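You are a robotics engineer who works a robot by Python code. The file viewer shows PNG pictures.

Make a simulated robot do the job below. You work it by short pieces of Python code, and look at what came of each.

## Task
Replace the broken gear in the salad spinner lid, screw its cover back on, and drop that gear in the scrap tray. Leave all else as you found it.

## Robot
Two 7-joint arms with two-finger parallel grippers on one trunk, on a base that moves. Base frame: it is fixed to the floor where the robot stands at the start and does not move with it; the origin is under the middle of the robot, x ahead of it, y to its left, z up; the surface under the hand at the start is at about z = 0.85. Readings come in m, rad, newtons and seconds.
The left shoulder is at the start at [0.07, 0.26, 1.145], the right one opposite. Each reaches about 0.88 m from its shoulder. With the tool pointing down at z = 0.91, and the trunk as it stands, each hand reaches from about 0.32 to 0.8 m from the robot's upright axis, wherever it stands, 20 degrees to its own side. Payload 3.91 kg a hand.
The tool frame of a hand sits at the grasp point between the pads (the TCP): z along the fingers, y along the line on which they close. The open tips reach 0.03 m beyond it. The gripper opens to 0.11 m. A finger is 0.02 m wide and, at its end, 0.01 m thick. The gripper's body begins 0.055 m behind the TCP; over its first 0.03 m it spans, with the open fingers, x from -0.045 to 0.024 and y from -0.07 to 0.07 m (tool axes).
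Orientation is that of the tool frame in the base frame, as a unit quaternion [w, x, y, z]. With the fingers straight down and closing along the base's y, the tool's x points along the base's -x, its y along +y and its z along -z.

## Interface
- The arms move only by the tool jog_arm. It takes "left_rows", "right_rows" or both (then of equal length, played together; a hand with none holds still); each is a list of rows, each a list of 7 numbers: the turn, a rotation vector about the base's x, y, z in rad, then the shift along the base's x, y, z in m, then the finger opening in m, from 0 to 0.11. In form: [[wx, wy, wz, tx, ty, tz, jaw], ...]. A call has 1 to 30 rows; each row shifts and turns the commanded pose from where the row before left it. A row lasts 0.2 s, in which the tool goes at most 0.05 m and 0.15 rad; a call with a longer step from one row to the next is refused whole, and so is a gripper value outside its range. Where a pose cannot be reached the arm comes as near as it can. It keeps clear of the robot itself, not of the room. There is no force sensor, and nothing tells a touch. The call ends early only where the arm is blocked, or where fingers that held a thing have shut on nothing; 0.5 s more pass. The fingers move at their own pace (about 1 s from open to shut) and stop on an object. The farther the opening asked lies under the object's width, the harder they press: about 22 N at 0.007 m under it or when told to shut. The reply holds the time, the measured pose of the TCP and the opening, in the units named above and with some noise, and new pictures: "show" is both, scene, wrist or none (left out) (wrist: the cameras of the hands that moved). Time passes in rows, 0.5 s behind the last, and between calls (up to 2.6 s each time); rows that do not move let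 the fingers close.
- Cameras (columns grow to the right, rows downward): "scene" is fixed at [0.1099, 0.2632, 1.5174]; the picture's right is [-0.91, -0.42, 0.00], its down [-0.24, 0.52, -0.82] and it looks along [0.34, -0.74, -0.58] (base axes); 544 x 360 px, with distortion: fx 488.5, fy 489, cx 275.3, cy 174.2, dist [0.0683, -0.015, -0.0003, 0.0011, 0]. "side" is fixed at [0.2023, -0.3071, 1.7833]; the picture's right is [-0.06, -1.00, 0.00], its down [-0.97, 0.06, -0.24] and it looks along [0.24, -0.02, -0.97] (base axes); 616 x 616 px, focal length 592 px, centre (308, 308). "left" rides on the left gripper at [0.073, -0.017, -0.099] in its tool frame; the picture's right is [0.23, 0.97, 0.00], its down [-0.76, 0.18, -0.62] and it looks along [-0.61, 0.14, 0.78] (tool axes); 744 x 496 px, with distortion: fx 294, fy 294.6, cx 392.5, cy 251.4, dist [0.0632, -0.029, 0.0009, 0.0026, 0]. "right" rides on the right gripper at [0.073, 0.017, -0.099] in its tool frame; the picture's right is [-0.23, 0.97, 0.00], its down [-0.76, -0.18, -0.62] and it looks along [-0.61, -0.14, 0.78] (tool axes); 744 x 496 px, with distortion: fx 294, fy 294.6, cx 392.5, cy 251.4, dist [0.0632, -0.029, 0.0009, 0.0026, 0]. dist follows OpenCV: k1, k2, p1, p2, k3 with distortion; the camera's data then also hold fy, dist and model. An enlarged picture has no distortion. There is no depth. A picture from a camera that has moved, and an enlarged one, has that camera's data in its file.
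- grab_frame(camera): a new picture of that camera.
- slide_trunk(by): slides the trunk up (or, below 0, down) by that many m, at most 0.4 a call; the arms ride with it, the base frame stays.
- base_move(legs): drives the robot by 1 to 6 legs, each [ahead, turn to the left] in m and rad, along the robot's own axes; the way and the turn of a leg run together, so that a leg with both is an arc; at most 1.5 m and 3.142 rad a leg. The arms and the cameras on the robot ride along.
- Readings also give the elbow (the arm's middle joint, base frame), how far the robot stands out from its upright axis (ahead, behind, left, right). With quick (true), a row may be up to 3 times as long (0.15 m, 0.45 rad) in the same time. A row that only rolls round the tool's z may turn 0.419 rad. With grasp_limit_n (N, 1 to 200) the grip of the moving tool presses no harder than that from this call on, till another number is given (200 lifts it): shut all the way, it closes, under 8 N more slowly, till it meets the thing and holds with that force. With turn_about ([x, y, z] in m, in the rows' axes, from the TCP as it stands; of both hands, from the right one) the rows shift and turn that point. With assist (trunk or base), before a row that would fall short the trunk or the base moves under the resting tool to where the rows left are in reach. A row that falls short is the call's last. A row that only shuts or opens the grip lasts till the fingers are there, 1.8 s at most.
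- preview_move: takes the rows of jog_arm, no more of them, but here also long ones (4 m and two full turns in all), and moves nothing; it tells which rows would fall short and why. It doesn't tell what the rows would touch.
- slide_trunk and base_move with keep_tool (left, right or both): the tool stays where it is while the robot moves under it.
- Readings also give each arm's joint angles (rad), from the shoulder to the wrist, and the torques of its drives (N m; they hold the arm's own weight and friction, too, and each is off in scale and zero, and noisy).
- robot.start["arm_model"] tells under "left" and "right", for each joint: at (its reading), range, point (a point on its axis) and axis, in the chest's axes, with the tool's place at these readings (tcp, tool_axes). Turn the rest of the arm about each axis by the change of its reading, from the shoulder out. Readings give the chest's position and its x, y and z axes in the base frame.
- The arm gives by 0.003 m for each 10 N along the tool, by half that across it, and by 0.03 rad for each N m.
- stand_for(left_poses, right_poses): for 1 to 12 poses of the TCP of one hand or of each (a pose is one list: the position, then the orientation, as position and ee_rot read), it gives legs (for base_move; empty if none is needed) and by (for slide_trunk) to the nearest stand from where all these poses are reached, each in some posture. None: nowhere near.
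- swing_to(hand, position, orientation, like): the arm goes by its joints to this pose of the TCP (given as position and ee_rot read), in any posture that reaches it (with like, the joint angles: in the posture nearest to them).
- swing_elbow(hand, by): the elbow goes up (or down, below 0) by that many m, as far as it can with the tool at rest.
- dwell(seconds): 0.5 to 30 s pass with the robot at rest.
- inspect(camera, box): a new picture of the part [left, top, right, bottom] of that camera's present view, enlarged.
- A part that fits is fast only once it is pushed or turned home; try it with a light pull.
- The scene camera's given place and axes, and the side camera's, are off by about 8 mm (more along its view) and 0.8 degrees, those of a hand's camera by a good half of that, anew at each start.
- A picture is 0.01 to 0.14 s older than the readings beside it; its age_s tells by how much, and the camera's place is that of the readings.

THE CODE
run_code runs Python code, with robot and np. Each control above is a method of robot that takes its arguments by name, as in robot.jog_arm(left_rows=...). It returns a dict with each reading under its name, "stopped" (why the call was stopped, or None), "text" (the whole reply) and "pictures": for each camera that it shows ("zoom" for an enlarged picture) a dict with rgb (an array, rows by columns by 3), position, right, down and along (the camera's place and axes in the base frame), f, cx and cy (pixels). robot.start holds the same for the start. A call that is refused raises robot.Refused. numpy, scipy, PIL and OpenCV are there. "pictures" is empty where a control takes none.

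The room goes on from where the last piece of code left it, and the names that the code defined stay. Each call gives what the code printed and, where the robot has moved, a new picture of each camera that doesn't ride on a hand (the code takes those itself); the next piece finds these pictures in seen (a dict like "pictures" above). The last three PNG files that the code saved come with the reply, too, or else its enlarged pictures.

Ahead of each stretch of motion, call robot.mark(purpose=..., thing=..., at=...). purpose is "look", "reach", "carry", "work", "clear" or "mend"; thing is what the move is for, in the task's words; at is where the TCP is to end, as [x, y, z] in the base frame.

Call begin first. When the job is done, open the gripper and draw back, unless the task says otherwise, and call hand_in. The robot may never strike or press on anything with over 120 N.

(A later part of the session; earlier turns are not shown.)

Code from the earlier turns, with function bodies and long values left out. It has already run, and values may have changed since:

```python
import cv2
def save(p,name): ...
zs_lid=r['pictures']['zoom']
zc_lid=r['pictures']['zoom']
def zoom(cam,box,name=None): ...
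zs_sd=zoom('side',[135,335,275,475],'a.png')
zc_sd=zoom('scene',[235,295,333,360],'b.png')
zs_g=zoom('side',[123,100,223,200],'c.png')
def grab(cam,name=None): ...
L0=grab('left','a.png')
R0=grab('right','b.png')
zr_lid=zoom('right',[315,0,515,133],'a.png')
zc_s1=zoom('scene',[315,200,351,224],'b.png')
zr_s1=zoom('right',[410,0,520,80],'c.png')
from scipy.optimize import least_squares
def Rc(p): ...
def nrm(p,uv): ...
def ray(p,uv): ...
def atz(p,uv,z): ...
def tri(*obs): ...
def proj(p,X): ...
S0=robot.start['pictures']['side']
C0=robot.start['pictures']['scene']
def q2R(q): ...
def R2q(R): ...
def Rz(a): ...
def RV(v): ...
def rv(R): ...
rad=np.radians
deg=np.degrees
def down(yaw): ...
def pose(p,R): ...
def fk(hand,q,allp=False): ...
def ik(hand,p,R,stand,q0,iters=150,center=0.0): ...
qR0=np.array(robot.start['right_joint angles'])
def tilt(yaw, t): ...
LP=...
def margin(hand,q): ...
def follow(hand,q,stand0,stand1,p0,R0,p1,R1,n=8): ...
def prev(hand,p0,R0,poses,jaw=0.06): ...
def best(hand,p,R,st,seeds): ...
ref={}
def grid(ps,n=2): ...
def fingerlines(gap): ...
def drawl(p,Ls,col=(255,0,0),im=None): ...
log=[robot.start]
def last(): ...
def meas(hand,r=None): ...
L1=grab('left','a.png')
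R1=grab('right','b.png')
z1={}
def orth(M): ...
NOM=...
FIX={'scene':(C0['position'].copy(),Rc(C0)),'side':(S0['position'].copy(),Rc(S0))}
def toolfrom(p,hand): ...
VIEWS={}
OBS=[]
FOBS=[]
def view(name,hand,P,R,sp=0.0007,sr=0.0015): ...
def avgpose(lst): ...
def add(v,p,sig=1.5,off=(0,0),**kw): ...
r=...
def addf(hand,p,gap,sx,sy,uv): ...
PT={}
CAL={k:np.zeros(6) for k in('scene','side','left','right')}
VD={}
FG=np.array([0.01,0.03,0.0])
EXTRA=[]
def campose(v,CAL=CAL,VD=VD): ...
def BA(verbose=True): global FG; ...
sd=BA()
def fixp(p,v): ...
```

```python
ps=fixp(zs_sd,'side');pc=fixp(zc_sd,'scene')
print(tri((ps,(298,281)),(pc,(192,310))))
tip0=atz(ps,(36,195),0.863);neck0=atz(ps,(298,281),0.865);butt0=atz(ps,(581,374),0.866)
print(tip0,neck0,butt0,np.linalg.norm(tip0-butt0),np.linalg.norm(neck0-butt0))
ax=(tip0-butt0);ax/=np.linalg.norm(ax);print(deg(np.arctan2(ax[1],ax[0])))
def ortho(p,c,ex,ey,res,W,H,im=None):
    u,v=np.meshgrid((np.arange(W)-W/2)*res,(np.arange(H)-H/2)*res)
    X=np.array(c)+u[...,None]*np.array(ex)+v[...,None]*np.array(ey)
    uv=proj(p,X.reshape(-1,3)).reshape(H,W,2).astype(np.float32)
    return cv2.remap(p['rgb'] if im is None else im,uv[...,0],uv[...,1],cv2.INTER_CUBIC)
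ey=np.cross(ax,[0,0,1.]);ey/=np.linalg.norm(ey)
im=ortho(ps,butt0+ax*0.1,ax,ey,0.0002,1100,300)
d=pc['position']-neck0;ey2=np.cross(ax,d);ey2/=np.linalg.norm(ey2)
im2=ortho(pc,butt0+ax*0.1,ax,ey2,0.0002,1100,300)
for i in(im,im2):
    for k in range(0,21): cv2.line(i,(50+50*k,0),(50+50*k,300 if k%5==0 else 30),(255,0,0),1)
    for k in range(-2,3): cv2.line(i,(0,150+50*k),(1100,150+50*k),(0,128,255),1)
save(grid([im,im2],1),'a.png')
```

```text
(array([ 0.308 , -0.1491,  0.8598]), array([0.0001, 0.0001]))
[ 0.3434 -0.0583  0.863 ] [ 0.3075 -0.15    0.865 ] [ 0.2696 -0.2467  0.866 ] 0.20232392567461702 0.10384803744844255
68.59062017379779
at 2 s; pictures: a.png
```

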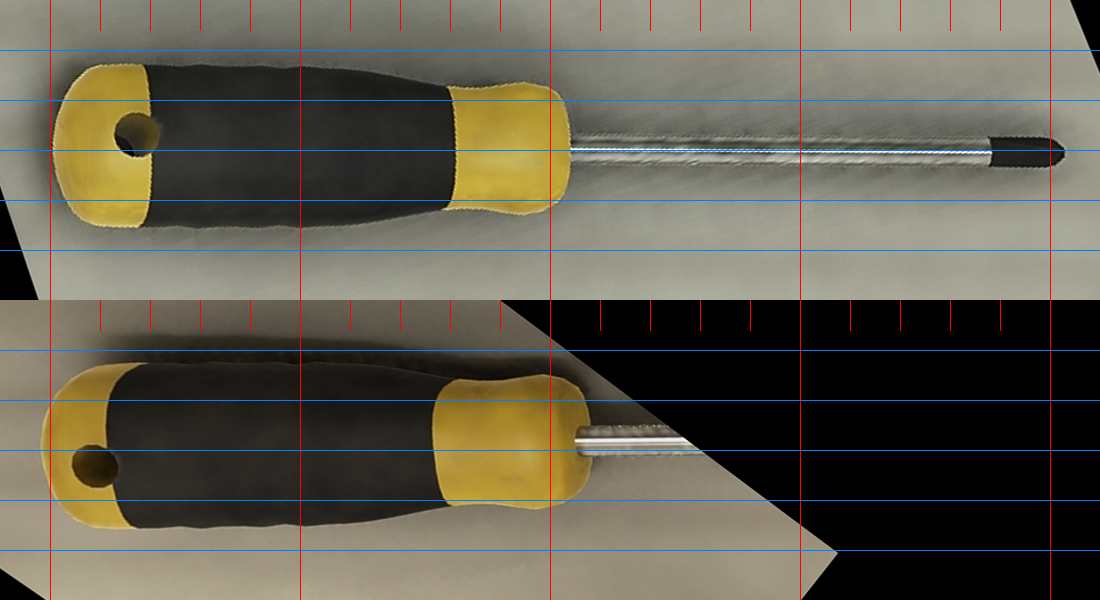

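```python
CMD={}
def setcmd(hand,P,R,j): CMD[hand]=[np.array(P,float),np.array(R),j]
setcmd('left',VIEWS['L1'][1],VIEWS['L1'][2],0.11); setcmd('right',VIEWS['R1'][1],VIEWS['R1'][2],0.11)
def plan(hand,wps,v=0.04,w=0.14,n=None,ease=True,smooth=0):
    """wps: list of (P,R,jaw); None keeps. One eased run through all; returns list of poses"""
    W=[tuple(CMD[hand])] if isinstance(hand,str) else [tuple(hand)]
    for p,R,j in wps:
        a=W[-1];W.append((a[0] if p is None else np.array(p,float),a[1] if R is None else R,a[2] if j is None else j))
    T=np.array([max(np.linalg.norm(b[0]-a[0])/v,np.linalg.norm(rv(b[1]@a[1].T))/w,1e-3) for a,b in zip(W,W[1:])]);S=np.r_[0,np.cumsum(T)]
    N=n or int(np.ceil(S[-1]+(1.0 if ease and S[-1]>1 else 0)))
    wt=np.ones(N)
    if ease and N>2: wt[0]=wt[-1]=0.5
    ss=np.cumsum(wt)/wt.sum()*S[-1]; out=[]
    for s in ss:
        i=min(np.searchsorted(S,s)-1,len(T)-1);f=min((s-S[i])/T[i],1);a,b=W[i],W[i+1]
        out.append([a[0]+(b[0]-a[0])*f,RV(rv(b[1]@a[1].T)*f)@a[1],b[2]])
    for _ in range(smooth):
        Ps=[W[0][0]]+[o[0] for o in out]
        for i in range(len(out)-1): out[i][0]=0.25*Ps[i]+0.5*Ps[i+1]+0.25*Ps[i+2]
    return out
def torows(start,poses):
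    rows=[];a=start
    for b in poses:
        rows.append([float(x) for x in np.r_[rv(b[1]@a[1].T),b[0]-a[0],b[2]]]);a=b
    return rows
def report(r,hands):
    for h in hands:
        P,R=meas(h,r);print(h,'t',r['time'],'pos',P,'dP',np.round((P-CMD[h][0])*1e3,1),'dR',np.round(rv(R@CMD[h][1].T)*1e3,1),'gap',r[h+'_finger_gap'],'q',r[h+'_joint angles'],'tq',r[h+'_joint torques'],'chest z',r['chest position'][2])
def run(left=None,right=None,quiet=False,check=True,**kw):
    D={h:list(p) for h,p in(('left',left),('right',right)) if p}
    N=max(len(p) for p in D.values())
    for h in D: D[h]+= [D[h][-1]]*(N-len(D[h]))
    for i in range(0,N,30):
        rows={h+'_rows':torows(CMD[h],D[h][i:i+30]) for h in D}
        if check:
            pr=robot.preview_move(**rows)
            if 'every row is in reach' not in pr['text']: raise RuntimeError('preview: '+pr['text'])
        r=robot.jog_arm(**rows,**kw);log.append(r)
        for h in D: setcmd(h,*D[h][i:i+30][-1])
        r['cmd']={h:list(CMD[h]) for h in CMD}
        if r['stopped']:
            print(r['text']);raise RuntimeError('stopped: '+str(r['stopped']))
        extra=[k for k in r if k not in log[0] and k!='cmd']
        if extra: print('EXTRA',{k:r[k] for k in extra})
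    if not quiet: report(r,D)
    return r
gsd=butt0+ax*0.084
robot.mark(purpose='reach',thing='screwdriver',at=[float(gsd[0]),float(gsd[1]),0.881])
r=run(left=plan('left',[([gsd[0]+0.005,gsd[1]-0.005,0.975],down(62),0.06),([gsd[0],gsd[1],0.935],down(68.6),0.06)],smooth=1))
L2=grab('left','a.png'); print(toolfrom(L2,'left')[0], r['text'])
```

```text
EXTRA {"left joints allow a turn about the tool's z of": [2.269, -3.665]}
left t 5.5 pos [ 0.3029 -0.168   0.9359] dP [2.6 0.5 0.9] dR [0.5 2.8 0.9] gap 0.0607 q [2.115, -0.049, -1.958, 2.211, -0.925, 0.211, -0.728] tq [21.19, 4.13, 7.18, -0.92, 0.19, -0.01, -0.06] chest z 1.1456
[ 0.3014 -0.171   0.934 ] time: 5.5
left_position: [0.3029, -0.168, 0.9359]
left_ee_rot: [-0.001, -0.564, 0.826, 0.001]
left_finger_gap: 0.0607
left_joint angles: [2.115, -0.049, -1.958, 2.211, -0.925, 0.211, -0.728]
left_joint torques: [21.19, 4.13, 7.18, -0.92, 0.19, -0.01, -0.06]
left_elbow: [0.4491, -0.0333, 1.3278]
right_position: [0.0205, -0.6322, 1.0653]
right_ee_rot: [0.0, 0.278, 0.961, 0.001]
right_finger_gap: 0.11
right_joint angles: [-0.08, 2.129, 0.18, 2.04, -1.367, 0.527, 2.171]
right_joint torques: [6.4, 11.63, 3.56, -2.41, 0.18, -0.07, -0.3]
right_elbow: [-0.2087, -0.5518, 1.3454]
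left joints allow a turn about the tool's z of: [2.269, -3.665]
trunk travel left (down, up): [-0.655, 0.285]
robot x, y, heading: [0.0047, -0.0013, -0.564]
stands out: [0.48, 0.284, 0.323, 0.662]
chest position: [0.0, 0.0001, 1.1456]
chest axes: [[0.8452, -0.5344, -0.0005], [0.5344, 0.8452, 0.0003], [0.0003, -0.0005, 1.0]]
at 6 s; pictures: scene, side, a.png
```

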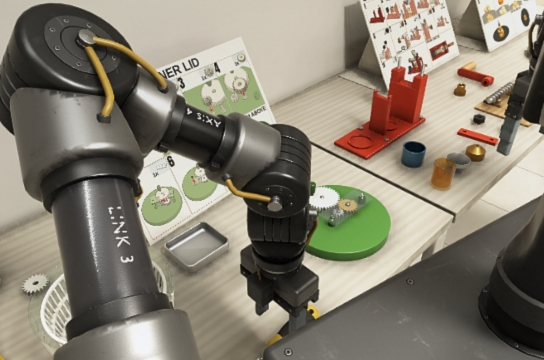

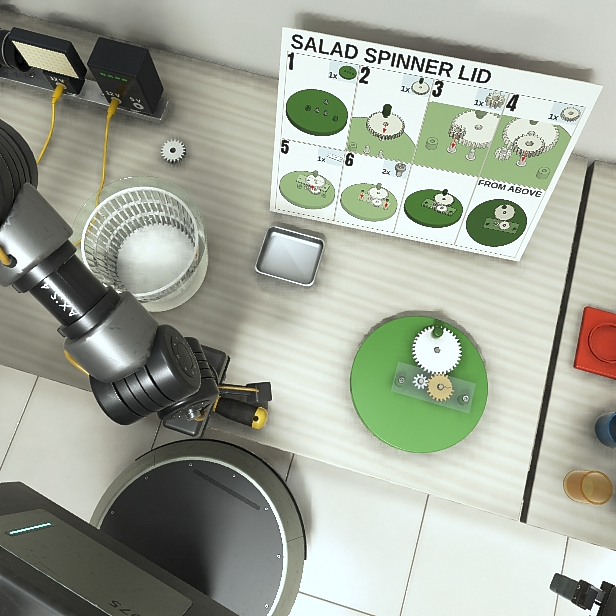

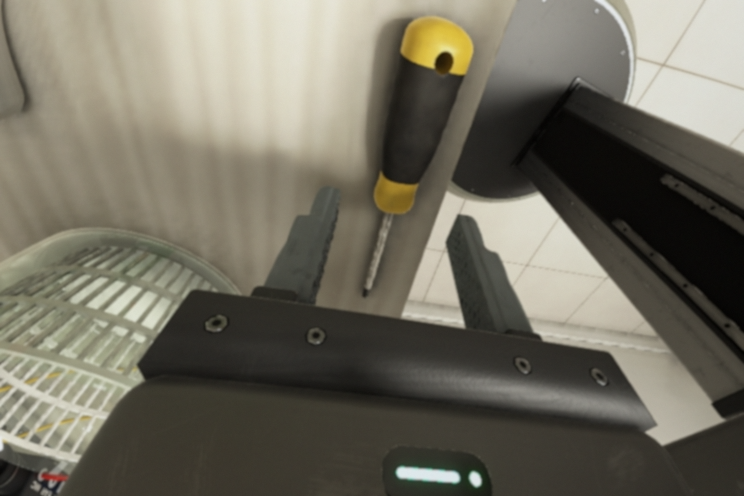

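```python
def fkw(hand,r=None,stand=None):
    r=r or log[-1]; tp,TR=fk(hand,r[hand+'_joint angles'])
    if stand is None: C=orth(np.array(r['chest axes']).T); c=np.array(r['chest position'])
    else: C=Rz(stand[2]);c=np.array([stand[0],stand[1],stand[3]])
    return c+C@tp,C@TR
print(fkw('left')[0],CMD['left'][0])
view('L2','left',*avgpose([toolfrom(L2,'left'),meas('left')]))
z2={}
z2['a']=zoom('left',[370,5,510,100]);z2['b']=zoom('left',[300,175,500,308]);z2['c']=zoom('left',[340,262,400,302])
save(grid([z2['a'],z2['b'],z2['c']]),'a.png')
```

```text
[ 0.302  -0.1678  0.9349] [ 0.3003 -0.1685  0.935 ]
at 6 s; pictures: a.png
```

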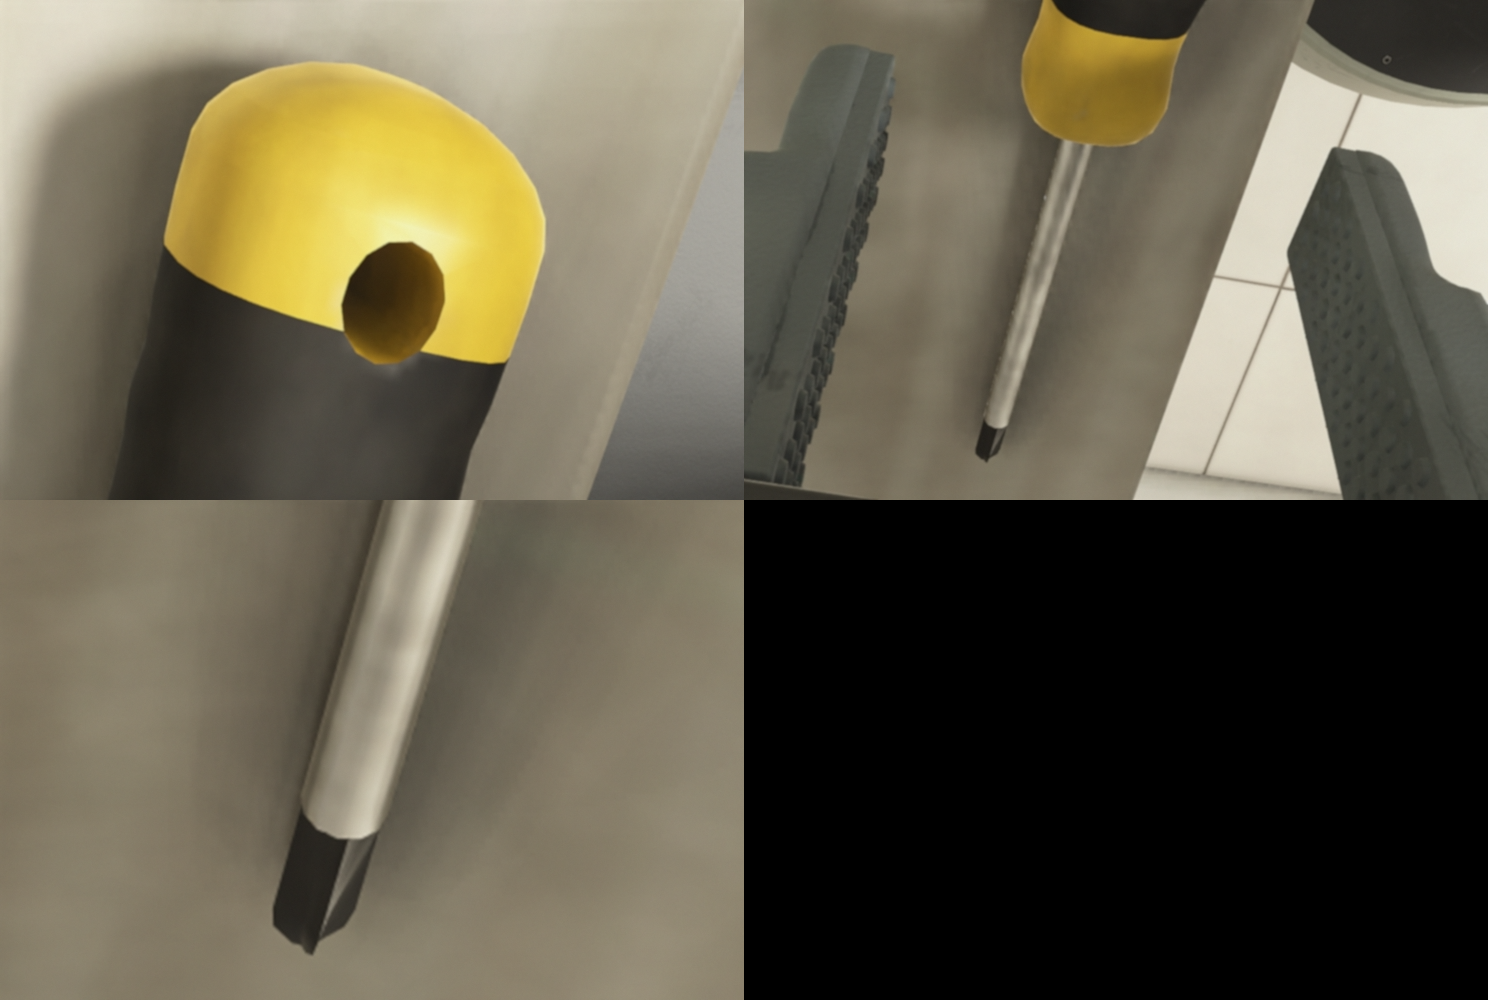

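```python
def bestpose(hand,p,r=None):
    return avgpose([toolfrom(p,hand),meas(hand,r)])
view('L2','left',[0.3018,-0.1688,0.935],bestpose('left',L2)[1])
add('L2',z2['a'],sig=4,sdh=(393,303)); add('L2',z2['c'],sig=4,off=(0,500),sdt=(307,950)); add('side',zs_sd,sig=2,sdt=(35,195),sdn=(298,281)); add('scene',zc_sd,sig=3,sdn=(192,310))
addf('left',z2['b'],.0607,1,-1,(895-744,53));addf('left',z2['b'],.0607,1,1,(1334-744,148));addf('left',z2['b'],.0607,-1,1,(1286-744,252))
sd=BA()
for k in ('sdh','sdn','sdt','s1','s2','gear'): print(k,PT[k],np.round(sd[k]*1e3,1))
```

```text
rms 0.46801529365993844 FG [0.0096 0.03   0.0004] finger res [-0.1  0.1 -0.3 -1.3 -0.3 -0.1  0.5  1.  -0.1 -0.1  0.6 -0.1 -0.3 -0.1  0.1  0.4  0.1  0.7 -0.4 -0.8  0.3  0.3]
scene [-1.7 -1.2  5.7 -7.1  1.3 -3. ] +- [2.6 3.3 2.  3.4 2.7 2.1]
side [ 3.4 -1.  10.6  6.4 -6.5  1. ] +- [2.7 3.7 1.8 4.1 3.  1.7]
left [ 8.3 -4.  -4.1 -3.5 -0.3 -1.5] +- [0.7 0.4 0.9 3.1 2.2 1.4]
right [-3.1  0.5  7.2 -1.3 -5.7 -2.3] +- [0.6 0.5 0.8 3.1 2.6 1.4]
L0 [-0.2 -0.3  0.3 -0.4 -0.1 -0.6]
L1 [ 1.1  0.4 -0.3 -0.1 -0.2  0.8]
L2 [-0.   0.1 -0.1  0.   0.1  0.3]
R0 [-0.8 -0.1  0.1 -0.2  0.1  0.2]
R1 [-0.  -0.1  0.  -0.4  0.2 -0.3]
outl []
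sdh [ 0.2719 -0.2302  0.8799] [0.7 0.7 1.8]
sdn [ 0.308  -0.1491  0.8601] [0.9 0.9 2.1]
sdt [ 0.3452 -0.0558  0.855 ] [0.8 1.5 2.1]
s1 [ 0.3138 -0.4512  0.8918] [0.7 0.6 1.3]
s2 [ 0.2803 -0.5431  0.8919] [0.7 0.8 1.3]
gear [ 0.7349 -0.1055  0.86  ] [1.6 0.9 1.8]
at 6 s; pictures: none, as the robot has not moved
```

```python
CMD['left'][0]=np.array([0.3018,-0.1687,0.935])
PICK=(np.array([0.3006,-0.1677,0.8825]),down(68.4))
r=run(left=plan('left',[(PICK[0],PICK[1],0.05)],v=0.03)+[[PICK[0],PICK[1],0.0]])
zpick=zoom('left',[300,0,560,260])
robot.mark(purpose='carry',thing='screwdriver',at=[0.45,-0.26,1.05])
r=run(left=plan('left',[(PICK[0]+[0.003,-0.003,0.05],None,None)],v=0.03))
zlift=zoom('left',[300,0,560,260]); save(grid([zpick,zlift]),'a.png')
```

```text
EXTRA {"left joints allow a turn about the tool's z of": [2.269, -3.665]}
left t 7.4 pos [ 0.3005 -0.1668  0.8815] dP [-0.1  0.9 -1. ] dR [ 1.7  1.1 -2.8] gap 0.0265 q [2.004, -0.099, -2.049, 2.19, -0.908, 0.08, -0.747] tq [21.95, 2.84, 7.0, 0.28, 0.16, 0.05, -0.02] chest z 1.1458
EXTRA {"left joints allow a turn about the tool's z of": [2.269, -3.665]}
left t 8.4 pos [ 0.3054 -0.1706  0.9337] dP [1.8 0.1 1.2] dR [ 1.7  1.1 -2.8] gap 0.0264 q [2.11, -0.047, -1.965, 2.201, -0.927, 0.211, -0.749] tq [20.83, 3.81, 6.96, -0.59, 0.02, 0.2, 0.06] chest z 1.1458
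at 8 s; pictures: scene, side, a.png
```

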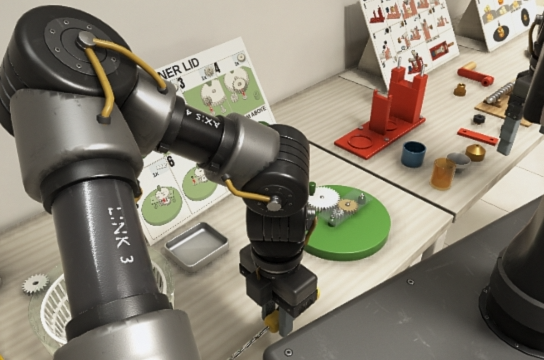

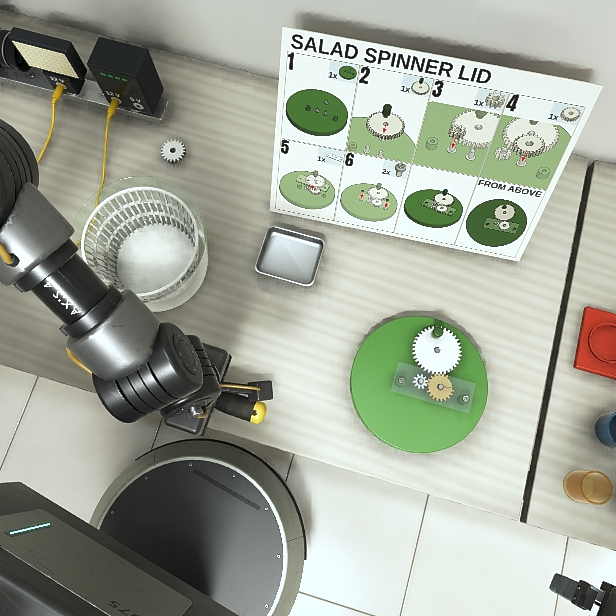

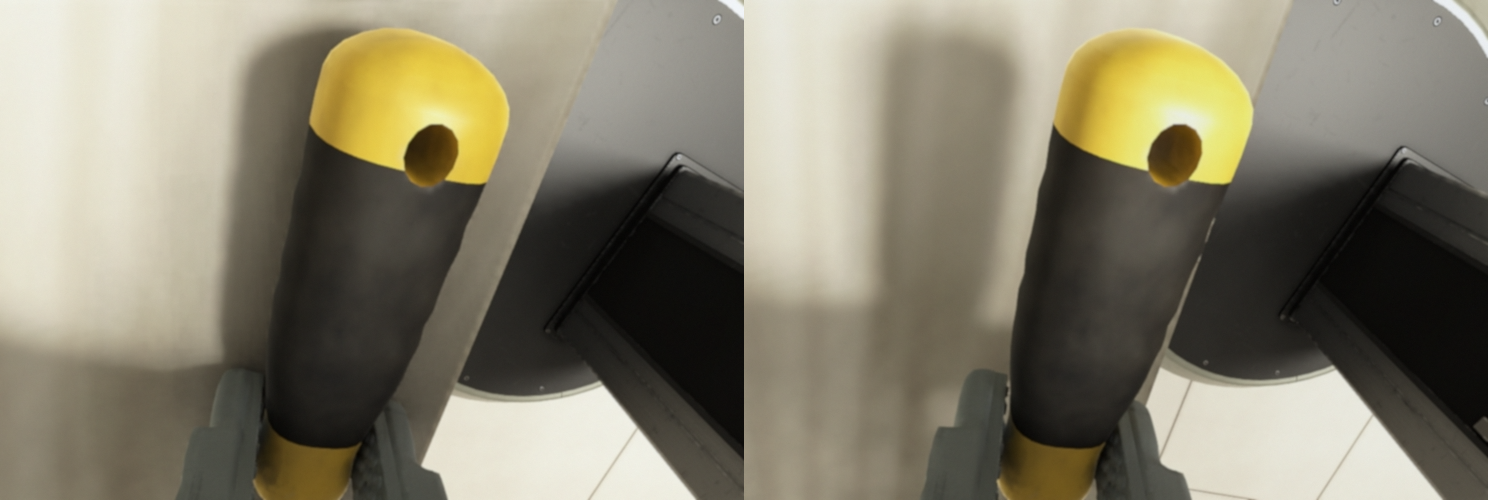

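```python
RP={'ho':([0.25,-0.45,1.10],down(-20)),'houp':([0.25,-0.45,1.18],down(-20)),'s1':([0.314,-0.451,1.06],down(-20)),'s1up':([0.314,-0.451,1.10],down(-20)),'s2':([0.280,-0.543,1.06],down(-20)),'away':([0.08,-0.60,1.10],down(-20))}
for h in (-59,-62,-65):
    st=(0,0,rad(h),1.1456);print(h)
    for hand,PP in(('left',{k:LP[k] for k in('cover','gear','spare','steady')}),('right',RP)):
        for k,(p,R) in PP.items():
            b=best(hand,p,R,st,[[1.9,0.1,-2,1.5,-1,0.4,0]])
            print('  ',hand,k,None if b is None else (round(b[0],2),np.round(b[1],2),np.round(b[2][3],2)))
st=(0,0,rad(-61),1.1456)
qb=best('right',[0.20,-0.50,1.20],down(-20),st,[[2.3,0.1,-2,1.5,-1,0.8,2]])[1];print(qb)
for s in np.linspace(0,1,11):
    q=qR0*(1-s)+qb*s;tp,TR,P,A=fk('right',q,True);C=Rz(st[2]);print(np.round(C@tp+[0,0,1.1456],3),np.round(C@TR[:,2],2),np.round(C@P[3]+[0,0,1.1456],2))
```

```text
-59
   left cover (np.float64(0.15), array([ 1.84, -0.25, -2.13,  0.95, -1.19,  0.57, -1.22]), array([ 0.34, -0.29,  1.23]))
   left gear (np.float64(0.24), array([ 1.86, -0.16, -2.1 ,  1.11, -1.16,  0.51, -1.86]), array([ 0.37, -0.28,  1.24]))
   left spare (np.float64(0.09), array([ 1.92,  1.17, -2.1 ,  1.5 , -1.37,  0.15, -2.5 ]), array([0.64, 0.11, 1.19]))
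   left steady (np.float64(0.57), array([ 1.47,  0.72, -1.63,  1.94, -0.69, -0.07, -1.67]), array([ 0.61, -0.07,  1.11]))
   right ho (np.float64(0.23), array([ 2.28, -0.02, -1.98,  1.46, -1.23,  0.75,  2.36]), array([-0.  , -0.43,  1.38]))
   right houp (np.float64(0.22), array([ 2.45, -0.1 , -2.11,  1.3 , -1.24,  1.01,  2.21]), array([-0.  , -0.37,  1.42]))
   right s1 (np.float64(0.19), array([ 2.17, -0.21, -2.05,  1.17, -1.24,  0.77,  2.26]), array([ 0.06, -0.4 ,  1.34]))
   right s1up (np.float64(0.16), array([ 2.26, -0.25, -2.11,  1.11, -1.23,  0.9 ,  2.22]), array([ 0.06, -0.38,  1.36]))
   right s2 (np.float64(0.22), array([ 2.13, -0.15, -2.21,  1.02, -1.25,  0.84,  2.01]), array([ 0.05, -0.43,  1.33]))
   right away (np.float64(0.17), array([ 2.32,  0.38, -2.19,  1.55, -1.3 ,  0.69,  1.94]), array([-0.15, -0.49,  1.38]))
-62
   left cover (np.float64(0.25), array([ 1.85, -0.16, -2.09,  1.07, -1.2 ,  0.51, -1.16]), array([ 0.36, -0.3 ,  1.23]))
   left gear (np.float64(0.3), array([ 1.86, -0.08, -2.08,  1.21, -1.16,  0.46, -1.81]), array([ 0.38, -0.29,  1.24]))
   left spare (np.float64(0.05), array([ 1.93,  1.27, -2.07,  1.54, -1.42,  0.11, -2.51]), array([0.64, 0.11, 1.18]))
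   left steady (np.float64(0.52), array([ 1.46,  0.79, -1.62,  1.99, -0.7 , -0.09, -1.65]), array([ 0.62, -0.08,  1.11]))
   right ho (np.float64(0.24), array([ 2.28, -0.1 , -1.99,  1.39, -1.23,  0.78,  2.31]), array([-0.  , -0.41,  1.38]))
   right houp (np.float64(0.22), array([ 2.46, -0.18, -2.13,  1.22, -1.22,  1.06,  2.17]), array([ 0.  , -0.36,  1.42]))
   right s1 (np.float64(0.1), array([ 2.17, -0.3 , -2.08,  1.08, -1.23,  0.82,  2.21]), array([ 0.07, -0.38,  1.33]))
   right s1up (np.float64(0.07), array([ 2.26, -0.33, -2.16,  1.02, -1.2 ,  0.98,  2.18]), array([ 0.07, -0.36,  1.35]))
   right s2 (np.float64(0.15), array([ 2.13, -0.25, -2.29,  0.92, -1.21,  0.94,  1.98]), array([ 0.05, -0.41,  1.32]))
   right away (np.float64(0.18), array([ 2.3 ,  0.3 , -2.19,  1.48, -1.29,  0.71,  1.9 ]), array([-0.14, -0.48,  1.38]))
-65
   left cover (np.float64(0.27), array([ 1.86, -0.07, -2.07,  1.17, -1.2 ,  0.47, -1.11]), array([ 0.37, -0.31,  1.24]))
   left gear (np.float64(0.3), array([ 1.87,  0.01, -2.07,  1.3 , -1.17,  0.42, -1.76]), array([ 0.4 , -0.3 ,  1.24]))
   left spare (np.float64(0.0), array([ 1.96,  1.37, -2.06,  1.56, -1.47,  0.08, -2.52]), array([0.64, 0.11, 1.17]))
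   left steady (np.float64(0.47), array([ 1.44,  0.87, -1.61,  2.04, -0.7 , -0.12, -1.64]), array([ 0.62, -0.08,  1.11]))
   right ho (np.float64(0.23), array([ 2.28, -0.17, -2.  ,  1.31, -1.22,  0.81,  2.26]), array([-0.  , -0.39,  1.38]))
   right houp (np.float64(0.14), array([ 2.46, -0.26, -2.17,  1.15, -1.19,  1.12,  2.13]), array([ 0.01, -0.34,  1.41]))
   right s1 (np.float64(0.01), array([ 2.18, -0.39, -2.13,  0.99, -1.19,  0.9 ,  2.17]), array([ 0.07, -0.36,  1.33]))
   right s1up (np.float64(0.0), array([ 2.36, -0.4 , -2.36,  1.09, -0.75,  1.12,  2.48]), array([ 0.05, -0.33,  1.37]))
   right s2 (np.float64(0.05), array([ 2.13, -0.35, -2.39,  0.84, -1.11,  1.05,  2.  ]), array([ 0.06, -0.39,  1.31]))
   right away (np.float64(0.19), array([ 2.28,  0.22, -2.19,  1.41, -1.27,  0.74,  1.86]), array([-0.13, -0.47,  1.38]))
[ 2.4918 -0.0591 -2.2363  1.261  -1.2489  1.0806  2.0271]
[-0.286 -0.564  1.066] [ 0. -0. -1.] [-0.45 -0.38  1.35]
[-0.299 -0.559  1.028] [ 0.28  0.07 -0.96] [-0.5  -0.37  1.27]
[-0.268 -0.561  0.985] [ 0.52  0.15 -0.84] [-0.52 -0.38  1.19]
[-0.2   -0.567  0.957] [ 0.68  0.27 -0.68] [-0.49 -0.42  1.12]
[-0.111 -0.568  0.955] [ 0.73  0.42 -0.54] [-0.44 -0.47  1.08]
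[-0.018 -0.559  0.974] [ 0.67  0.57 -0.48] [-0.37 -0.52  1.08]
[ 0.063 -0.538  1.008] [ 0.54  0.66 -0.52] [-0.28 -0.56  1.12]
[ 0.126 -0.515  1.045] [ 0.38  0.67 -0.64] [-0.2  -0.56  1.2 ]
[ 0.167 -0.498  1.083] [ 0.22  0.56 -0.8 ] [-0.13 -0.53  1.28]
[ 0.191 -0.495  1.131] [ 0.1   0.32 -0.94] [-0.07 -0.47  1.37]
[ 0.2 -0.5  1.2] [ 0. -0. -1.] [-0.03 -0.38  1.43]
at 8 s; pictures: none, as the robot has not moved
```

```python
log[0]["left joints allow a turn about the tool's z of"]=None;log[0]["right joints allow a turn about the tool's z of"]=None
dh=rad(-60)+0.564
HO_L=(np.array([0.2575,-0.429,1.05]),tilt(70,87))
C=Rz(-dh)
robot.mark(purpose='carry',thing='screwdriver',at=[0.2575,-0.429,1.05])
r=run(left=plan('left',[([0.335,-0.20,0.985],tilt(74,18),None),(C@HO_L[0],C@HO_L[1],None)],smooth=1))
print(r['left_elbow'])
z3={'side_lid':zoom('side',[380,320,485,425])}
r=robot.base_move(legs=[[0,float(dh)]]); log.append(r); print(r['text'])
L3=grab('left','a.png');R3=grab('right','b.png')
```

```text
left t 11.6 pos [ 0.4278 -0.2581  1.0498] dP [ 0.5  2.1 -0.2] dR [7.7 0.9 4.1] gap 0.0264 q [1.243, 0.651, -1.555, 2.325, 0.192, -0.784, -1.958] tq [22.49, 0.77, 9.82, 3.36, 2.84, 0.74, -0.01] chest z 1.1454
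[0.5633, 0.1928, 1.0434]
time: 13.5
left_position: [0.258, -0.4291, 1.0502]
left_ee_rot: [-0.562, -0.418, 0.596, -0.393]
left_finger_gap: 0.0264
left_joint angles: [1.244, 0.651, -1.555, 2.325, 0.188, -0.782, -1.955]
left_joint torques: [22.23, 1.47, 10.41, 3.49, 2.66, 0.68, -0.02]
left_elbow: [0.5885, -0.0916, 1.0431]
right_position: [-0.2757, -0.5701, 1.0642]
right_ee_rot: [0.0, 0.5, 0.866, 0.0]
right_finger_gap: 0.11
right_joint angles: [-0.082, 2.129, 0.18, 2.04, -1.365, 0.527, 2.169]
right_joint torques: [6.01, 11.94, 3.19, -2.14, 0.02, -0.05, -0.32]
right_elbow: [-0.444, -0.3905, 1.3481]
trunk travel left (down, up): [-0.656, 0.284]
robot x, y, heading: [-0.0022, -0.0018, -1.05]
stands out: [0.539, 0.284, 0.53, 0.66]
chest position: [0.002, -0.0005, 1.1455]
chest axes: [[0.4994, -0.8663, -0.0006], [0.8663, 0.4994, -0.0006], [0.0008, -0.0002, 1.0]]
at 13 s; pictures: scene, side, a.png, b.png
```

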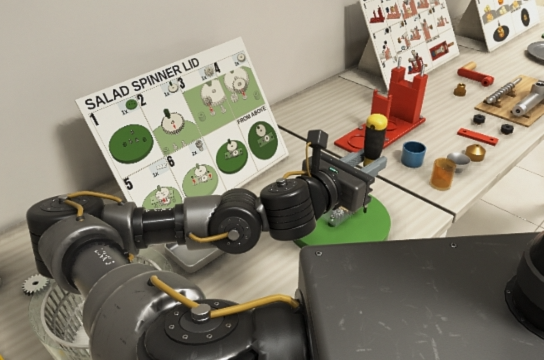

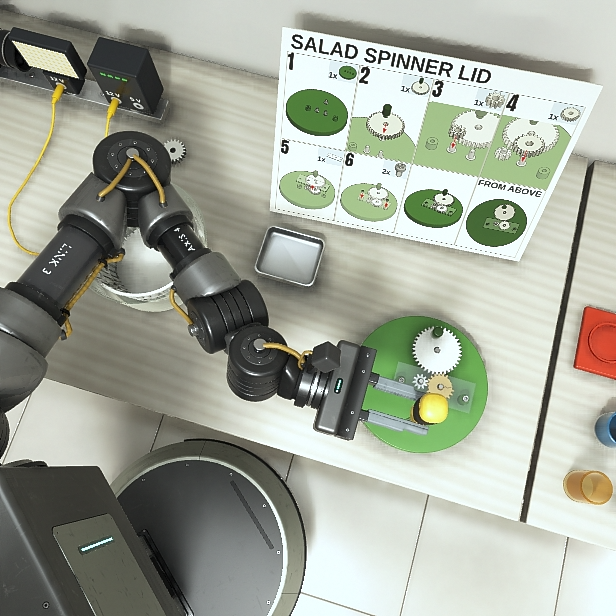

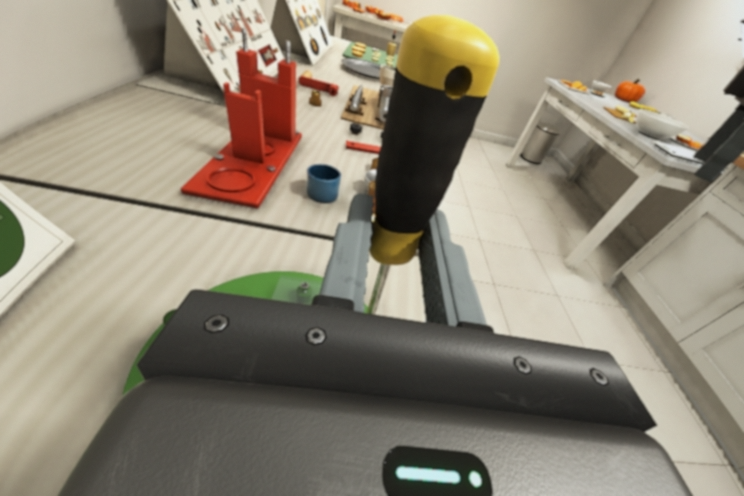

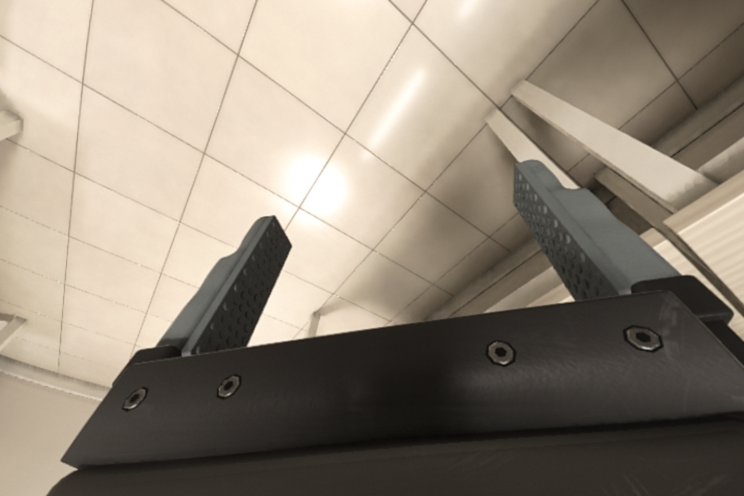

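```python
ST=(0.0,0.0,-1.048,1.1455)
setcmd('left',HO_L[0],HO_L[1],0.0)
tp=[0.09,-0.48,1.17]
qb=best('right',tp,down(-20),ST,[[2.3,0.1,-2,1.5,-1,0.8,2]])[1];print(qb)
robot.mark(purpose='reach',thing='screwdriver',at=[0.25,-0.45,1.10])
r=robot.swing_to(hand='right',position=tp,orientation=R2q(down(-20)),like=[float(x) for x in qb]);log.append(r);print(r['text'])
setcmd('right',tp,down(-20),0.11)
R4=grab('right','b.png');L4=grab('left','a.png')
```

```text
[ 2.5172  0.3343 -2.0243  1.8098 -1.2714  0.8341  2.2669]
time: 19.1
left_position: [0.2576, -0.4291, 1.0503]
left_ee_rot: [-0.561, -0.419, 0.596, -0.394]
left_finger_gap: 0.0264
left_joint angles: [1.243, 0.651, -1.553, 2.325, 0.188, -0.782, -1.957]
left_joint torques: [22.94, 1.49, 10.18, 3.78, 2.7, 0.59, 0.06]
left_elbow: [0.5865, -0.0926, 1.0426]
right_position: [0.0902, -0.4801, 1.1702]
right_ee_rot: [0.002, 0.173, 0.985, 0.001]
right_finger_gap: 0.11
right_joint angles: [2.515, 0.337, -2.021, 1.812, -1.271, 0.833, 2.269]
right_joint torques: [12.73, 0.65, 2.27, -3.24, 0.23, -0.14, -0.36]
right_elbow: [-0.1635, -0.4337, 1.4352]
trunk travel left (down, up): [-0.656, 0.284]
robot x, y, heading: [-0.0022, -0.0018, -1.05]
stands out: [0.538, 0.284, 0.529, 0.43]
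chest position: [0.0005, -0.0002, 1.145]
chest axes: [[0.5, -0.866, -0.0004], [0.866, 0.5, 0.0], [0.0002, -0.0003, 1.0]]
at 19 s; pictures: scene, side, b.png, a.png
```

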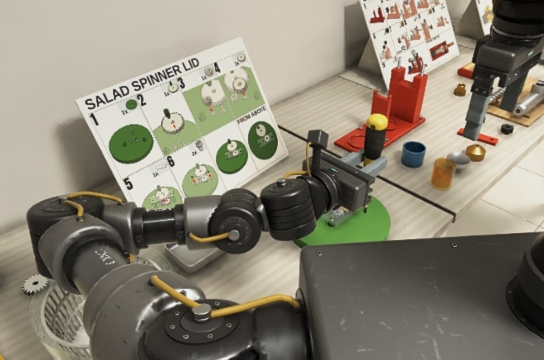

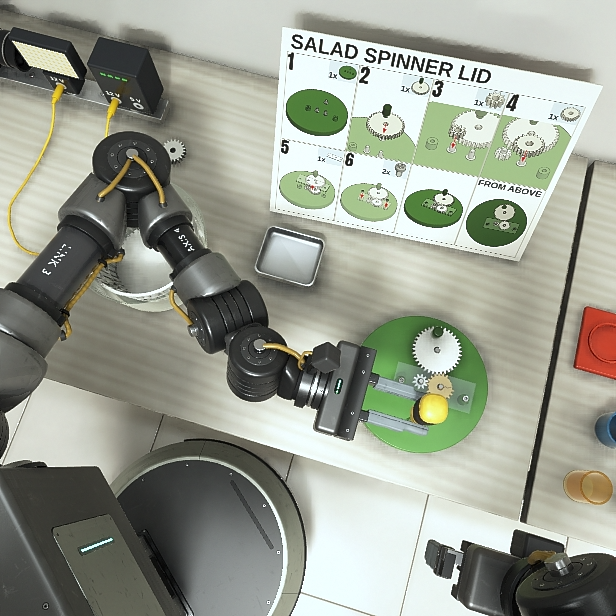

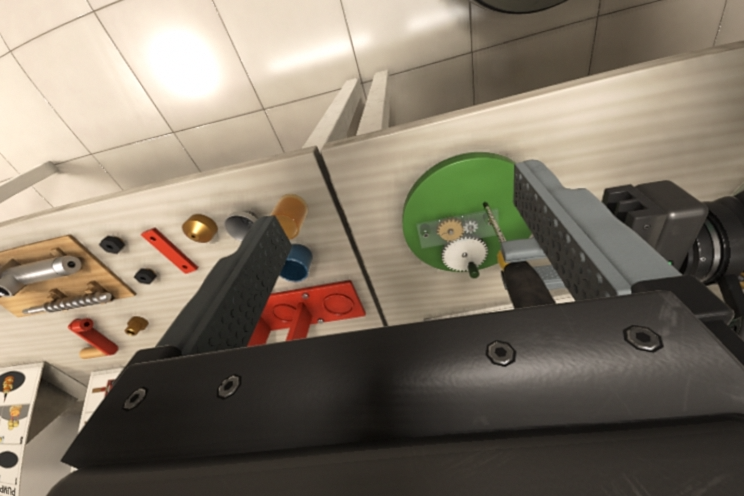

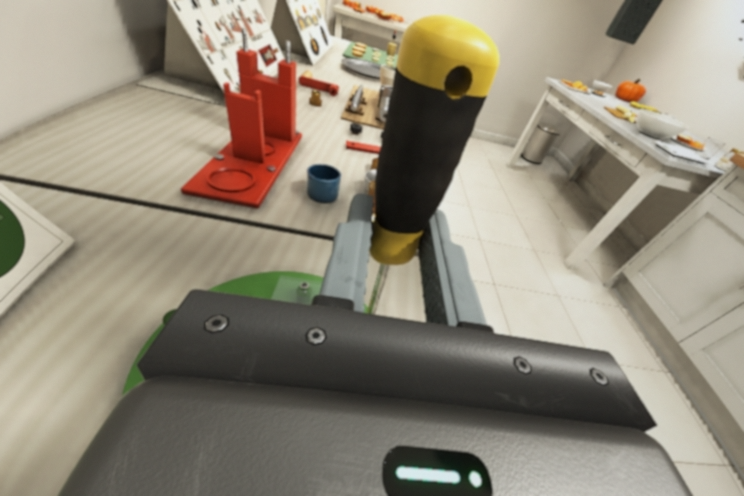

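```python
view('R4','right',tp,down(-20),0.0005,0.001)
view('L4','left',*avgpose([toolfrom(L3,'left'),toolfrom(L4,'left'),meas('left',log[-1]),meas('left',log[-2])]),0.0005,0.001)
z4={'R_lid':zoom('right',[405,190,555,290]),'R_red':zoom('right',[120,210,360,370]),'L_red':zoom('left',[190,90,390,223]),'L_s2':zoom('left',[265,240,415,340]),'L_p':zoom('left',[10,210,100,270]),
'C_red':zoom('scene',[340,90,510,202]),'S_sd':zoom('side',[380,350,480,450]),'L_sd':zoom('left',[300,0,560,260])}
save(grid([z4[k] for k in('R_lid','R_red','L_red','L_s2')]),'a.png');save(grid([z4[k] for k in('L_p','C_red','S_sd','L_sd')]),'b.png')
```

```text
at 19 s; pictures: a.png, b.png
```

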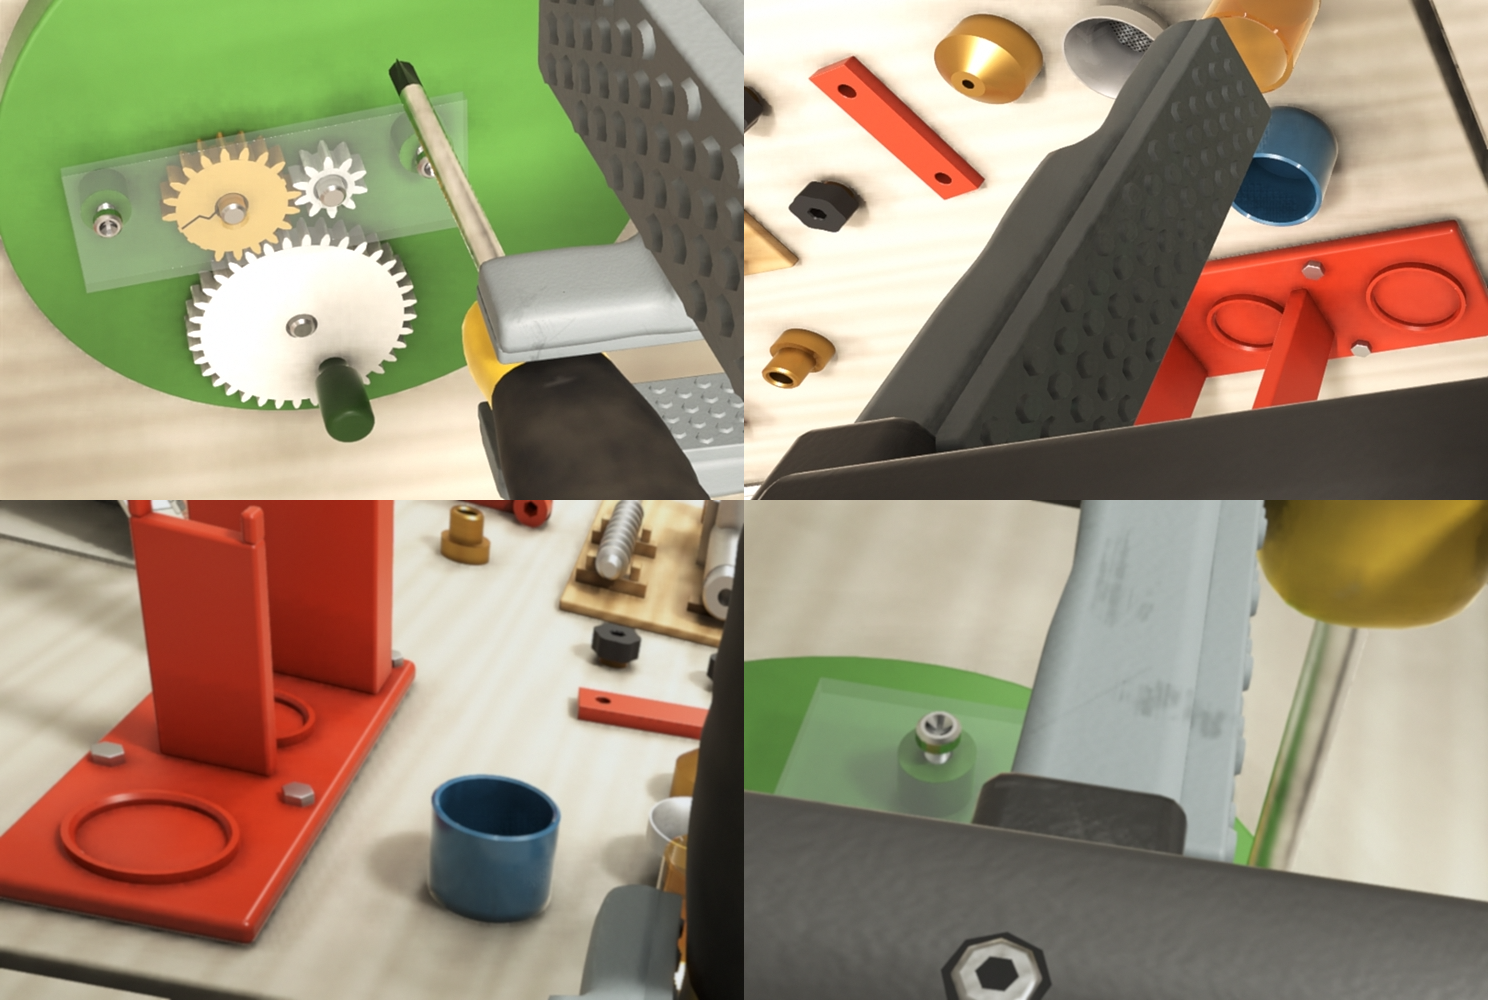

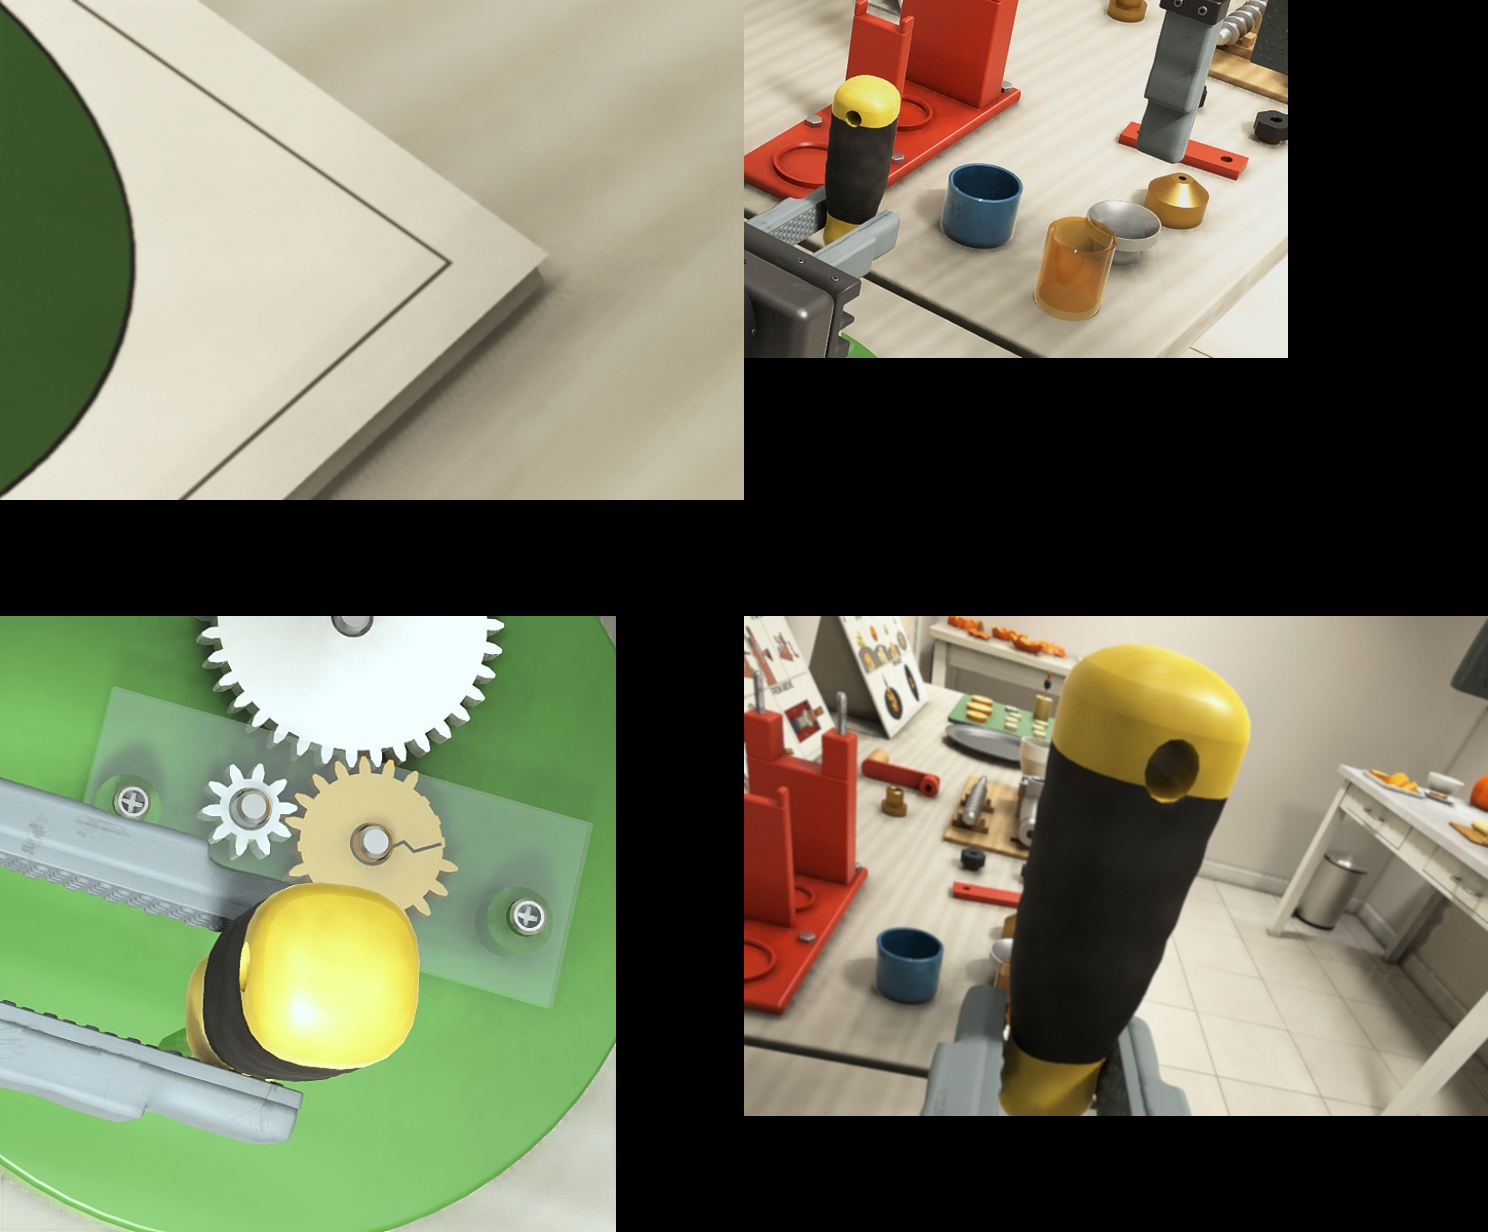

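```python
add('R4',z4['R_lid'],s2=(106,228),pinS=(334,196),pinM=(235,213),pinB=(304,327),c3=(61,175),c4=(87,293),c2=(467,100))
add('R4',z4['R_red'],off=(744,0),b1=(1313,271),b2=(1361,350),h1=(847,91),h2=(943,178),noz=(968,84),nut=(817,213),br=(781,377))
add('L4',z4['L_red'],off=(0,500),b1=(298,790),b2=(107,749),h2=(603,700),nut=(617,634),br=(467,510))
add('L4',z4['L_s2'],off=(744,500),s2=(938,724),c4=(820,679)); add('L4',z4['L_p'],sig=2,p8=(451,263),p9=(550,259))
add('scene',z4['C_red'],sig=1,off=(744,0),b1=(897,156),b2=(813,119),h1=(1226,159),noz=(1183,178),hh=(853,118))
add('L4',z4['L_sd'],sig=3,off=(744,616),hh=(1171,771)); add('side',z4['S_sd'],sig=3,off=(0,616),hh=(245,966))
sd=BA()
for k in ('hh','s1','s2','gear'): print(k,PT[k],np.round(sd[k]*1e3,1))
def cray(p,v,uvs,off=(0,0)):
    q=fixp(p,v); d=sum(ray(q,(u-off[0],w-off[1]))[1] for u,w in uvs); return q['position'],d/np.linalg.norm(d)
rays=[cray(z4['R_lid'],'R4',[(398,60)]),cray(z4['R_lid'],'R4',[(411,91)]),cray(z4['R_lid'],'R4',[(488,258)]),
cray(z4['L_s2'],'L4',[(1337,630)],(744,500)),cray(z4['L_s2'],'L4',[(1268,865)],(744,500)),cray(z4['L_sd'],'L4',[(1052,742),(1229,798)],(744,616)),
cray(z4['C_red'],'scene',[(832,115),(897,123)],(744,0)),cray(z4['S_sd'],'side',[(333,976)],(0,616))]
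def fitaxis(rays,z0=1.1,x0=(0.25,-0.45)):
    def res(x):
        p=np.array([x[0],x[1],z0]);a=np.array([x[2],x[3],1.]);out=[]
        for o,d in rays:
            n=np.cross(a,d);out.append((p-o)@n/np.linalg.norm(n))
        return np.array(out)*1e3
    s=least_squares(res,[x0[0],x0[1],0,0]);return s.x,s.fun
x,f=fitaxis(rays);print(x,f)
o,d=rays[0];a=np.array([x[2],x[3],1]);t=np.linalg.lstsq(np.array([d,-a]).T,np.array([x[0],x[1],1.1])-o,rcond=None)[0];print('tip',o+d*t[0])
```

```text
rms 0.4628932683807595 FG [0.0097 0.0295 0.0007] finger res [-0.   0.1 -0.2 -1.4 -0.4 -0.2  0.3  0.9 -0.2 -0.2  0.7 -0.3 -0.3  0.   0.1  0.5 -0.2  0.6 -0.1 -0.8  0.5  0.3]
scene [ 0.8 -4.4  4.2 -9.2 -0.8 -2.8] +- [1.8 2.  1.7 2.  1.7 1.4]
side [ 2.5  1.1  8.4  8.9 -5.1  0.7] +- [2.2 2.4 1.5 2.6 2.5 1.2]
left [ 9.1 -4.1 -5.1 -6.  -0.9 -1.9] +- [0.4 0.3 0.6 1.9 1.6 1.1]
right [-2.3  1.   6.5 -5.5 -7.1 -2.5] +- [0.4 0.3 0.6 1.9 2.1 1.2]
L0 [-0.2 -0.2  0.3 -0.4  0.1 -0.3]
L1 [ 0.9  0.2 -0.2 -0.4  0.   0.8]
L2 [-0.3  0.  -0.1  0.   0.1  0.3]
L4 [ 0.1  0.2 -0.2  0.2 -0.1 -0.1]
R0 [-1.2 -0.6  0.2 -0.4  0.8  0.4]
R1 [-0.1 -0.1 -0.2 -0.4  0.6 -0.4]
R4 [ 0.3  0.2  0.2 -0.1 -0.5  0.1]
outl []
hh [ 0.2547 -0.4322  1.1188] [0.6 0.8 0.7]
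s1 [ 0.3135 -0.4519  0.8928] [0.4 0.5 0.9]
s2 [ 0.28   -0.544   0.8929] [0.4 0.7 0.9]
gear [ 0.7356 -0.1057  0.8608] [1.4 0.7 1.4]
[ 0.2518 -0.4468 -0.0001 -0.0027] [-0.174   0.1151  0.1324 -0.2043  0.1468  0.1785 -0.1709  0.0638]
tip [ 0.2518 -0.4461  0.9262]
at 19 s; pictures: none, as the robot has not moved
```

```python
HO_R=(np.array([0.2518,-0.4468,1.10]),down(-20))
r=run(right=plan('right',[([0.195,-0.428,1.115],None,0.07),(HO_R[0],None,0.06)],v=0.035))
z5={'R':zoom('right',[270,70,520,237]),'Rtip':zoom('right',[385,100,475,160]),'L':zoom('left',[300,0,560,260]),'C':zoom('scene',[330,85,440,190])}
view('R5','right',*HO_R,0.0005,0.001)
axl=np.array([[HO_R[0]+[0,0,0.03],HO_R[0]-[0,0,0.174]]])
save(grid([drawl(fixp(z5['R'],'R5'),axl),drawl(fixp(z5['Rtip'],'R5'),axl),drawl(fixp(z5['L'],'L4'),axl),z5['C']]),'a.png')
```

```text
right t 20.9 pos [ 0.2521 -0.4457  1.0988] dP [ 0.3  1.1 -1.2] dR [ 2.3  1.6 -0.6] gap 0.0597 q [2.32, -0.066, -2.049, 1.459, -1.129, 0.803, 2.395] tq [15.62, 4.64, 2.11, -3.4, 0.3, -0.19, -0.22] chest z 1.1446
at 21 s; pictures: scene, side, a.png
```

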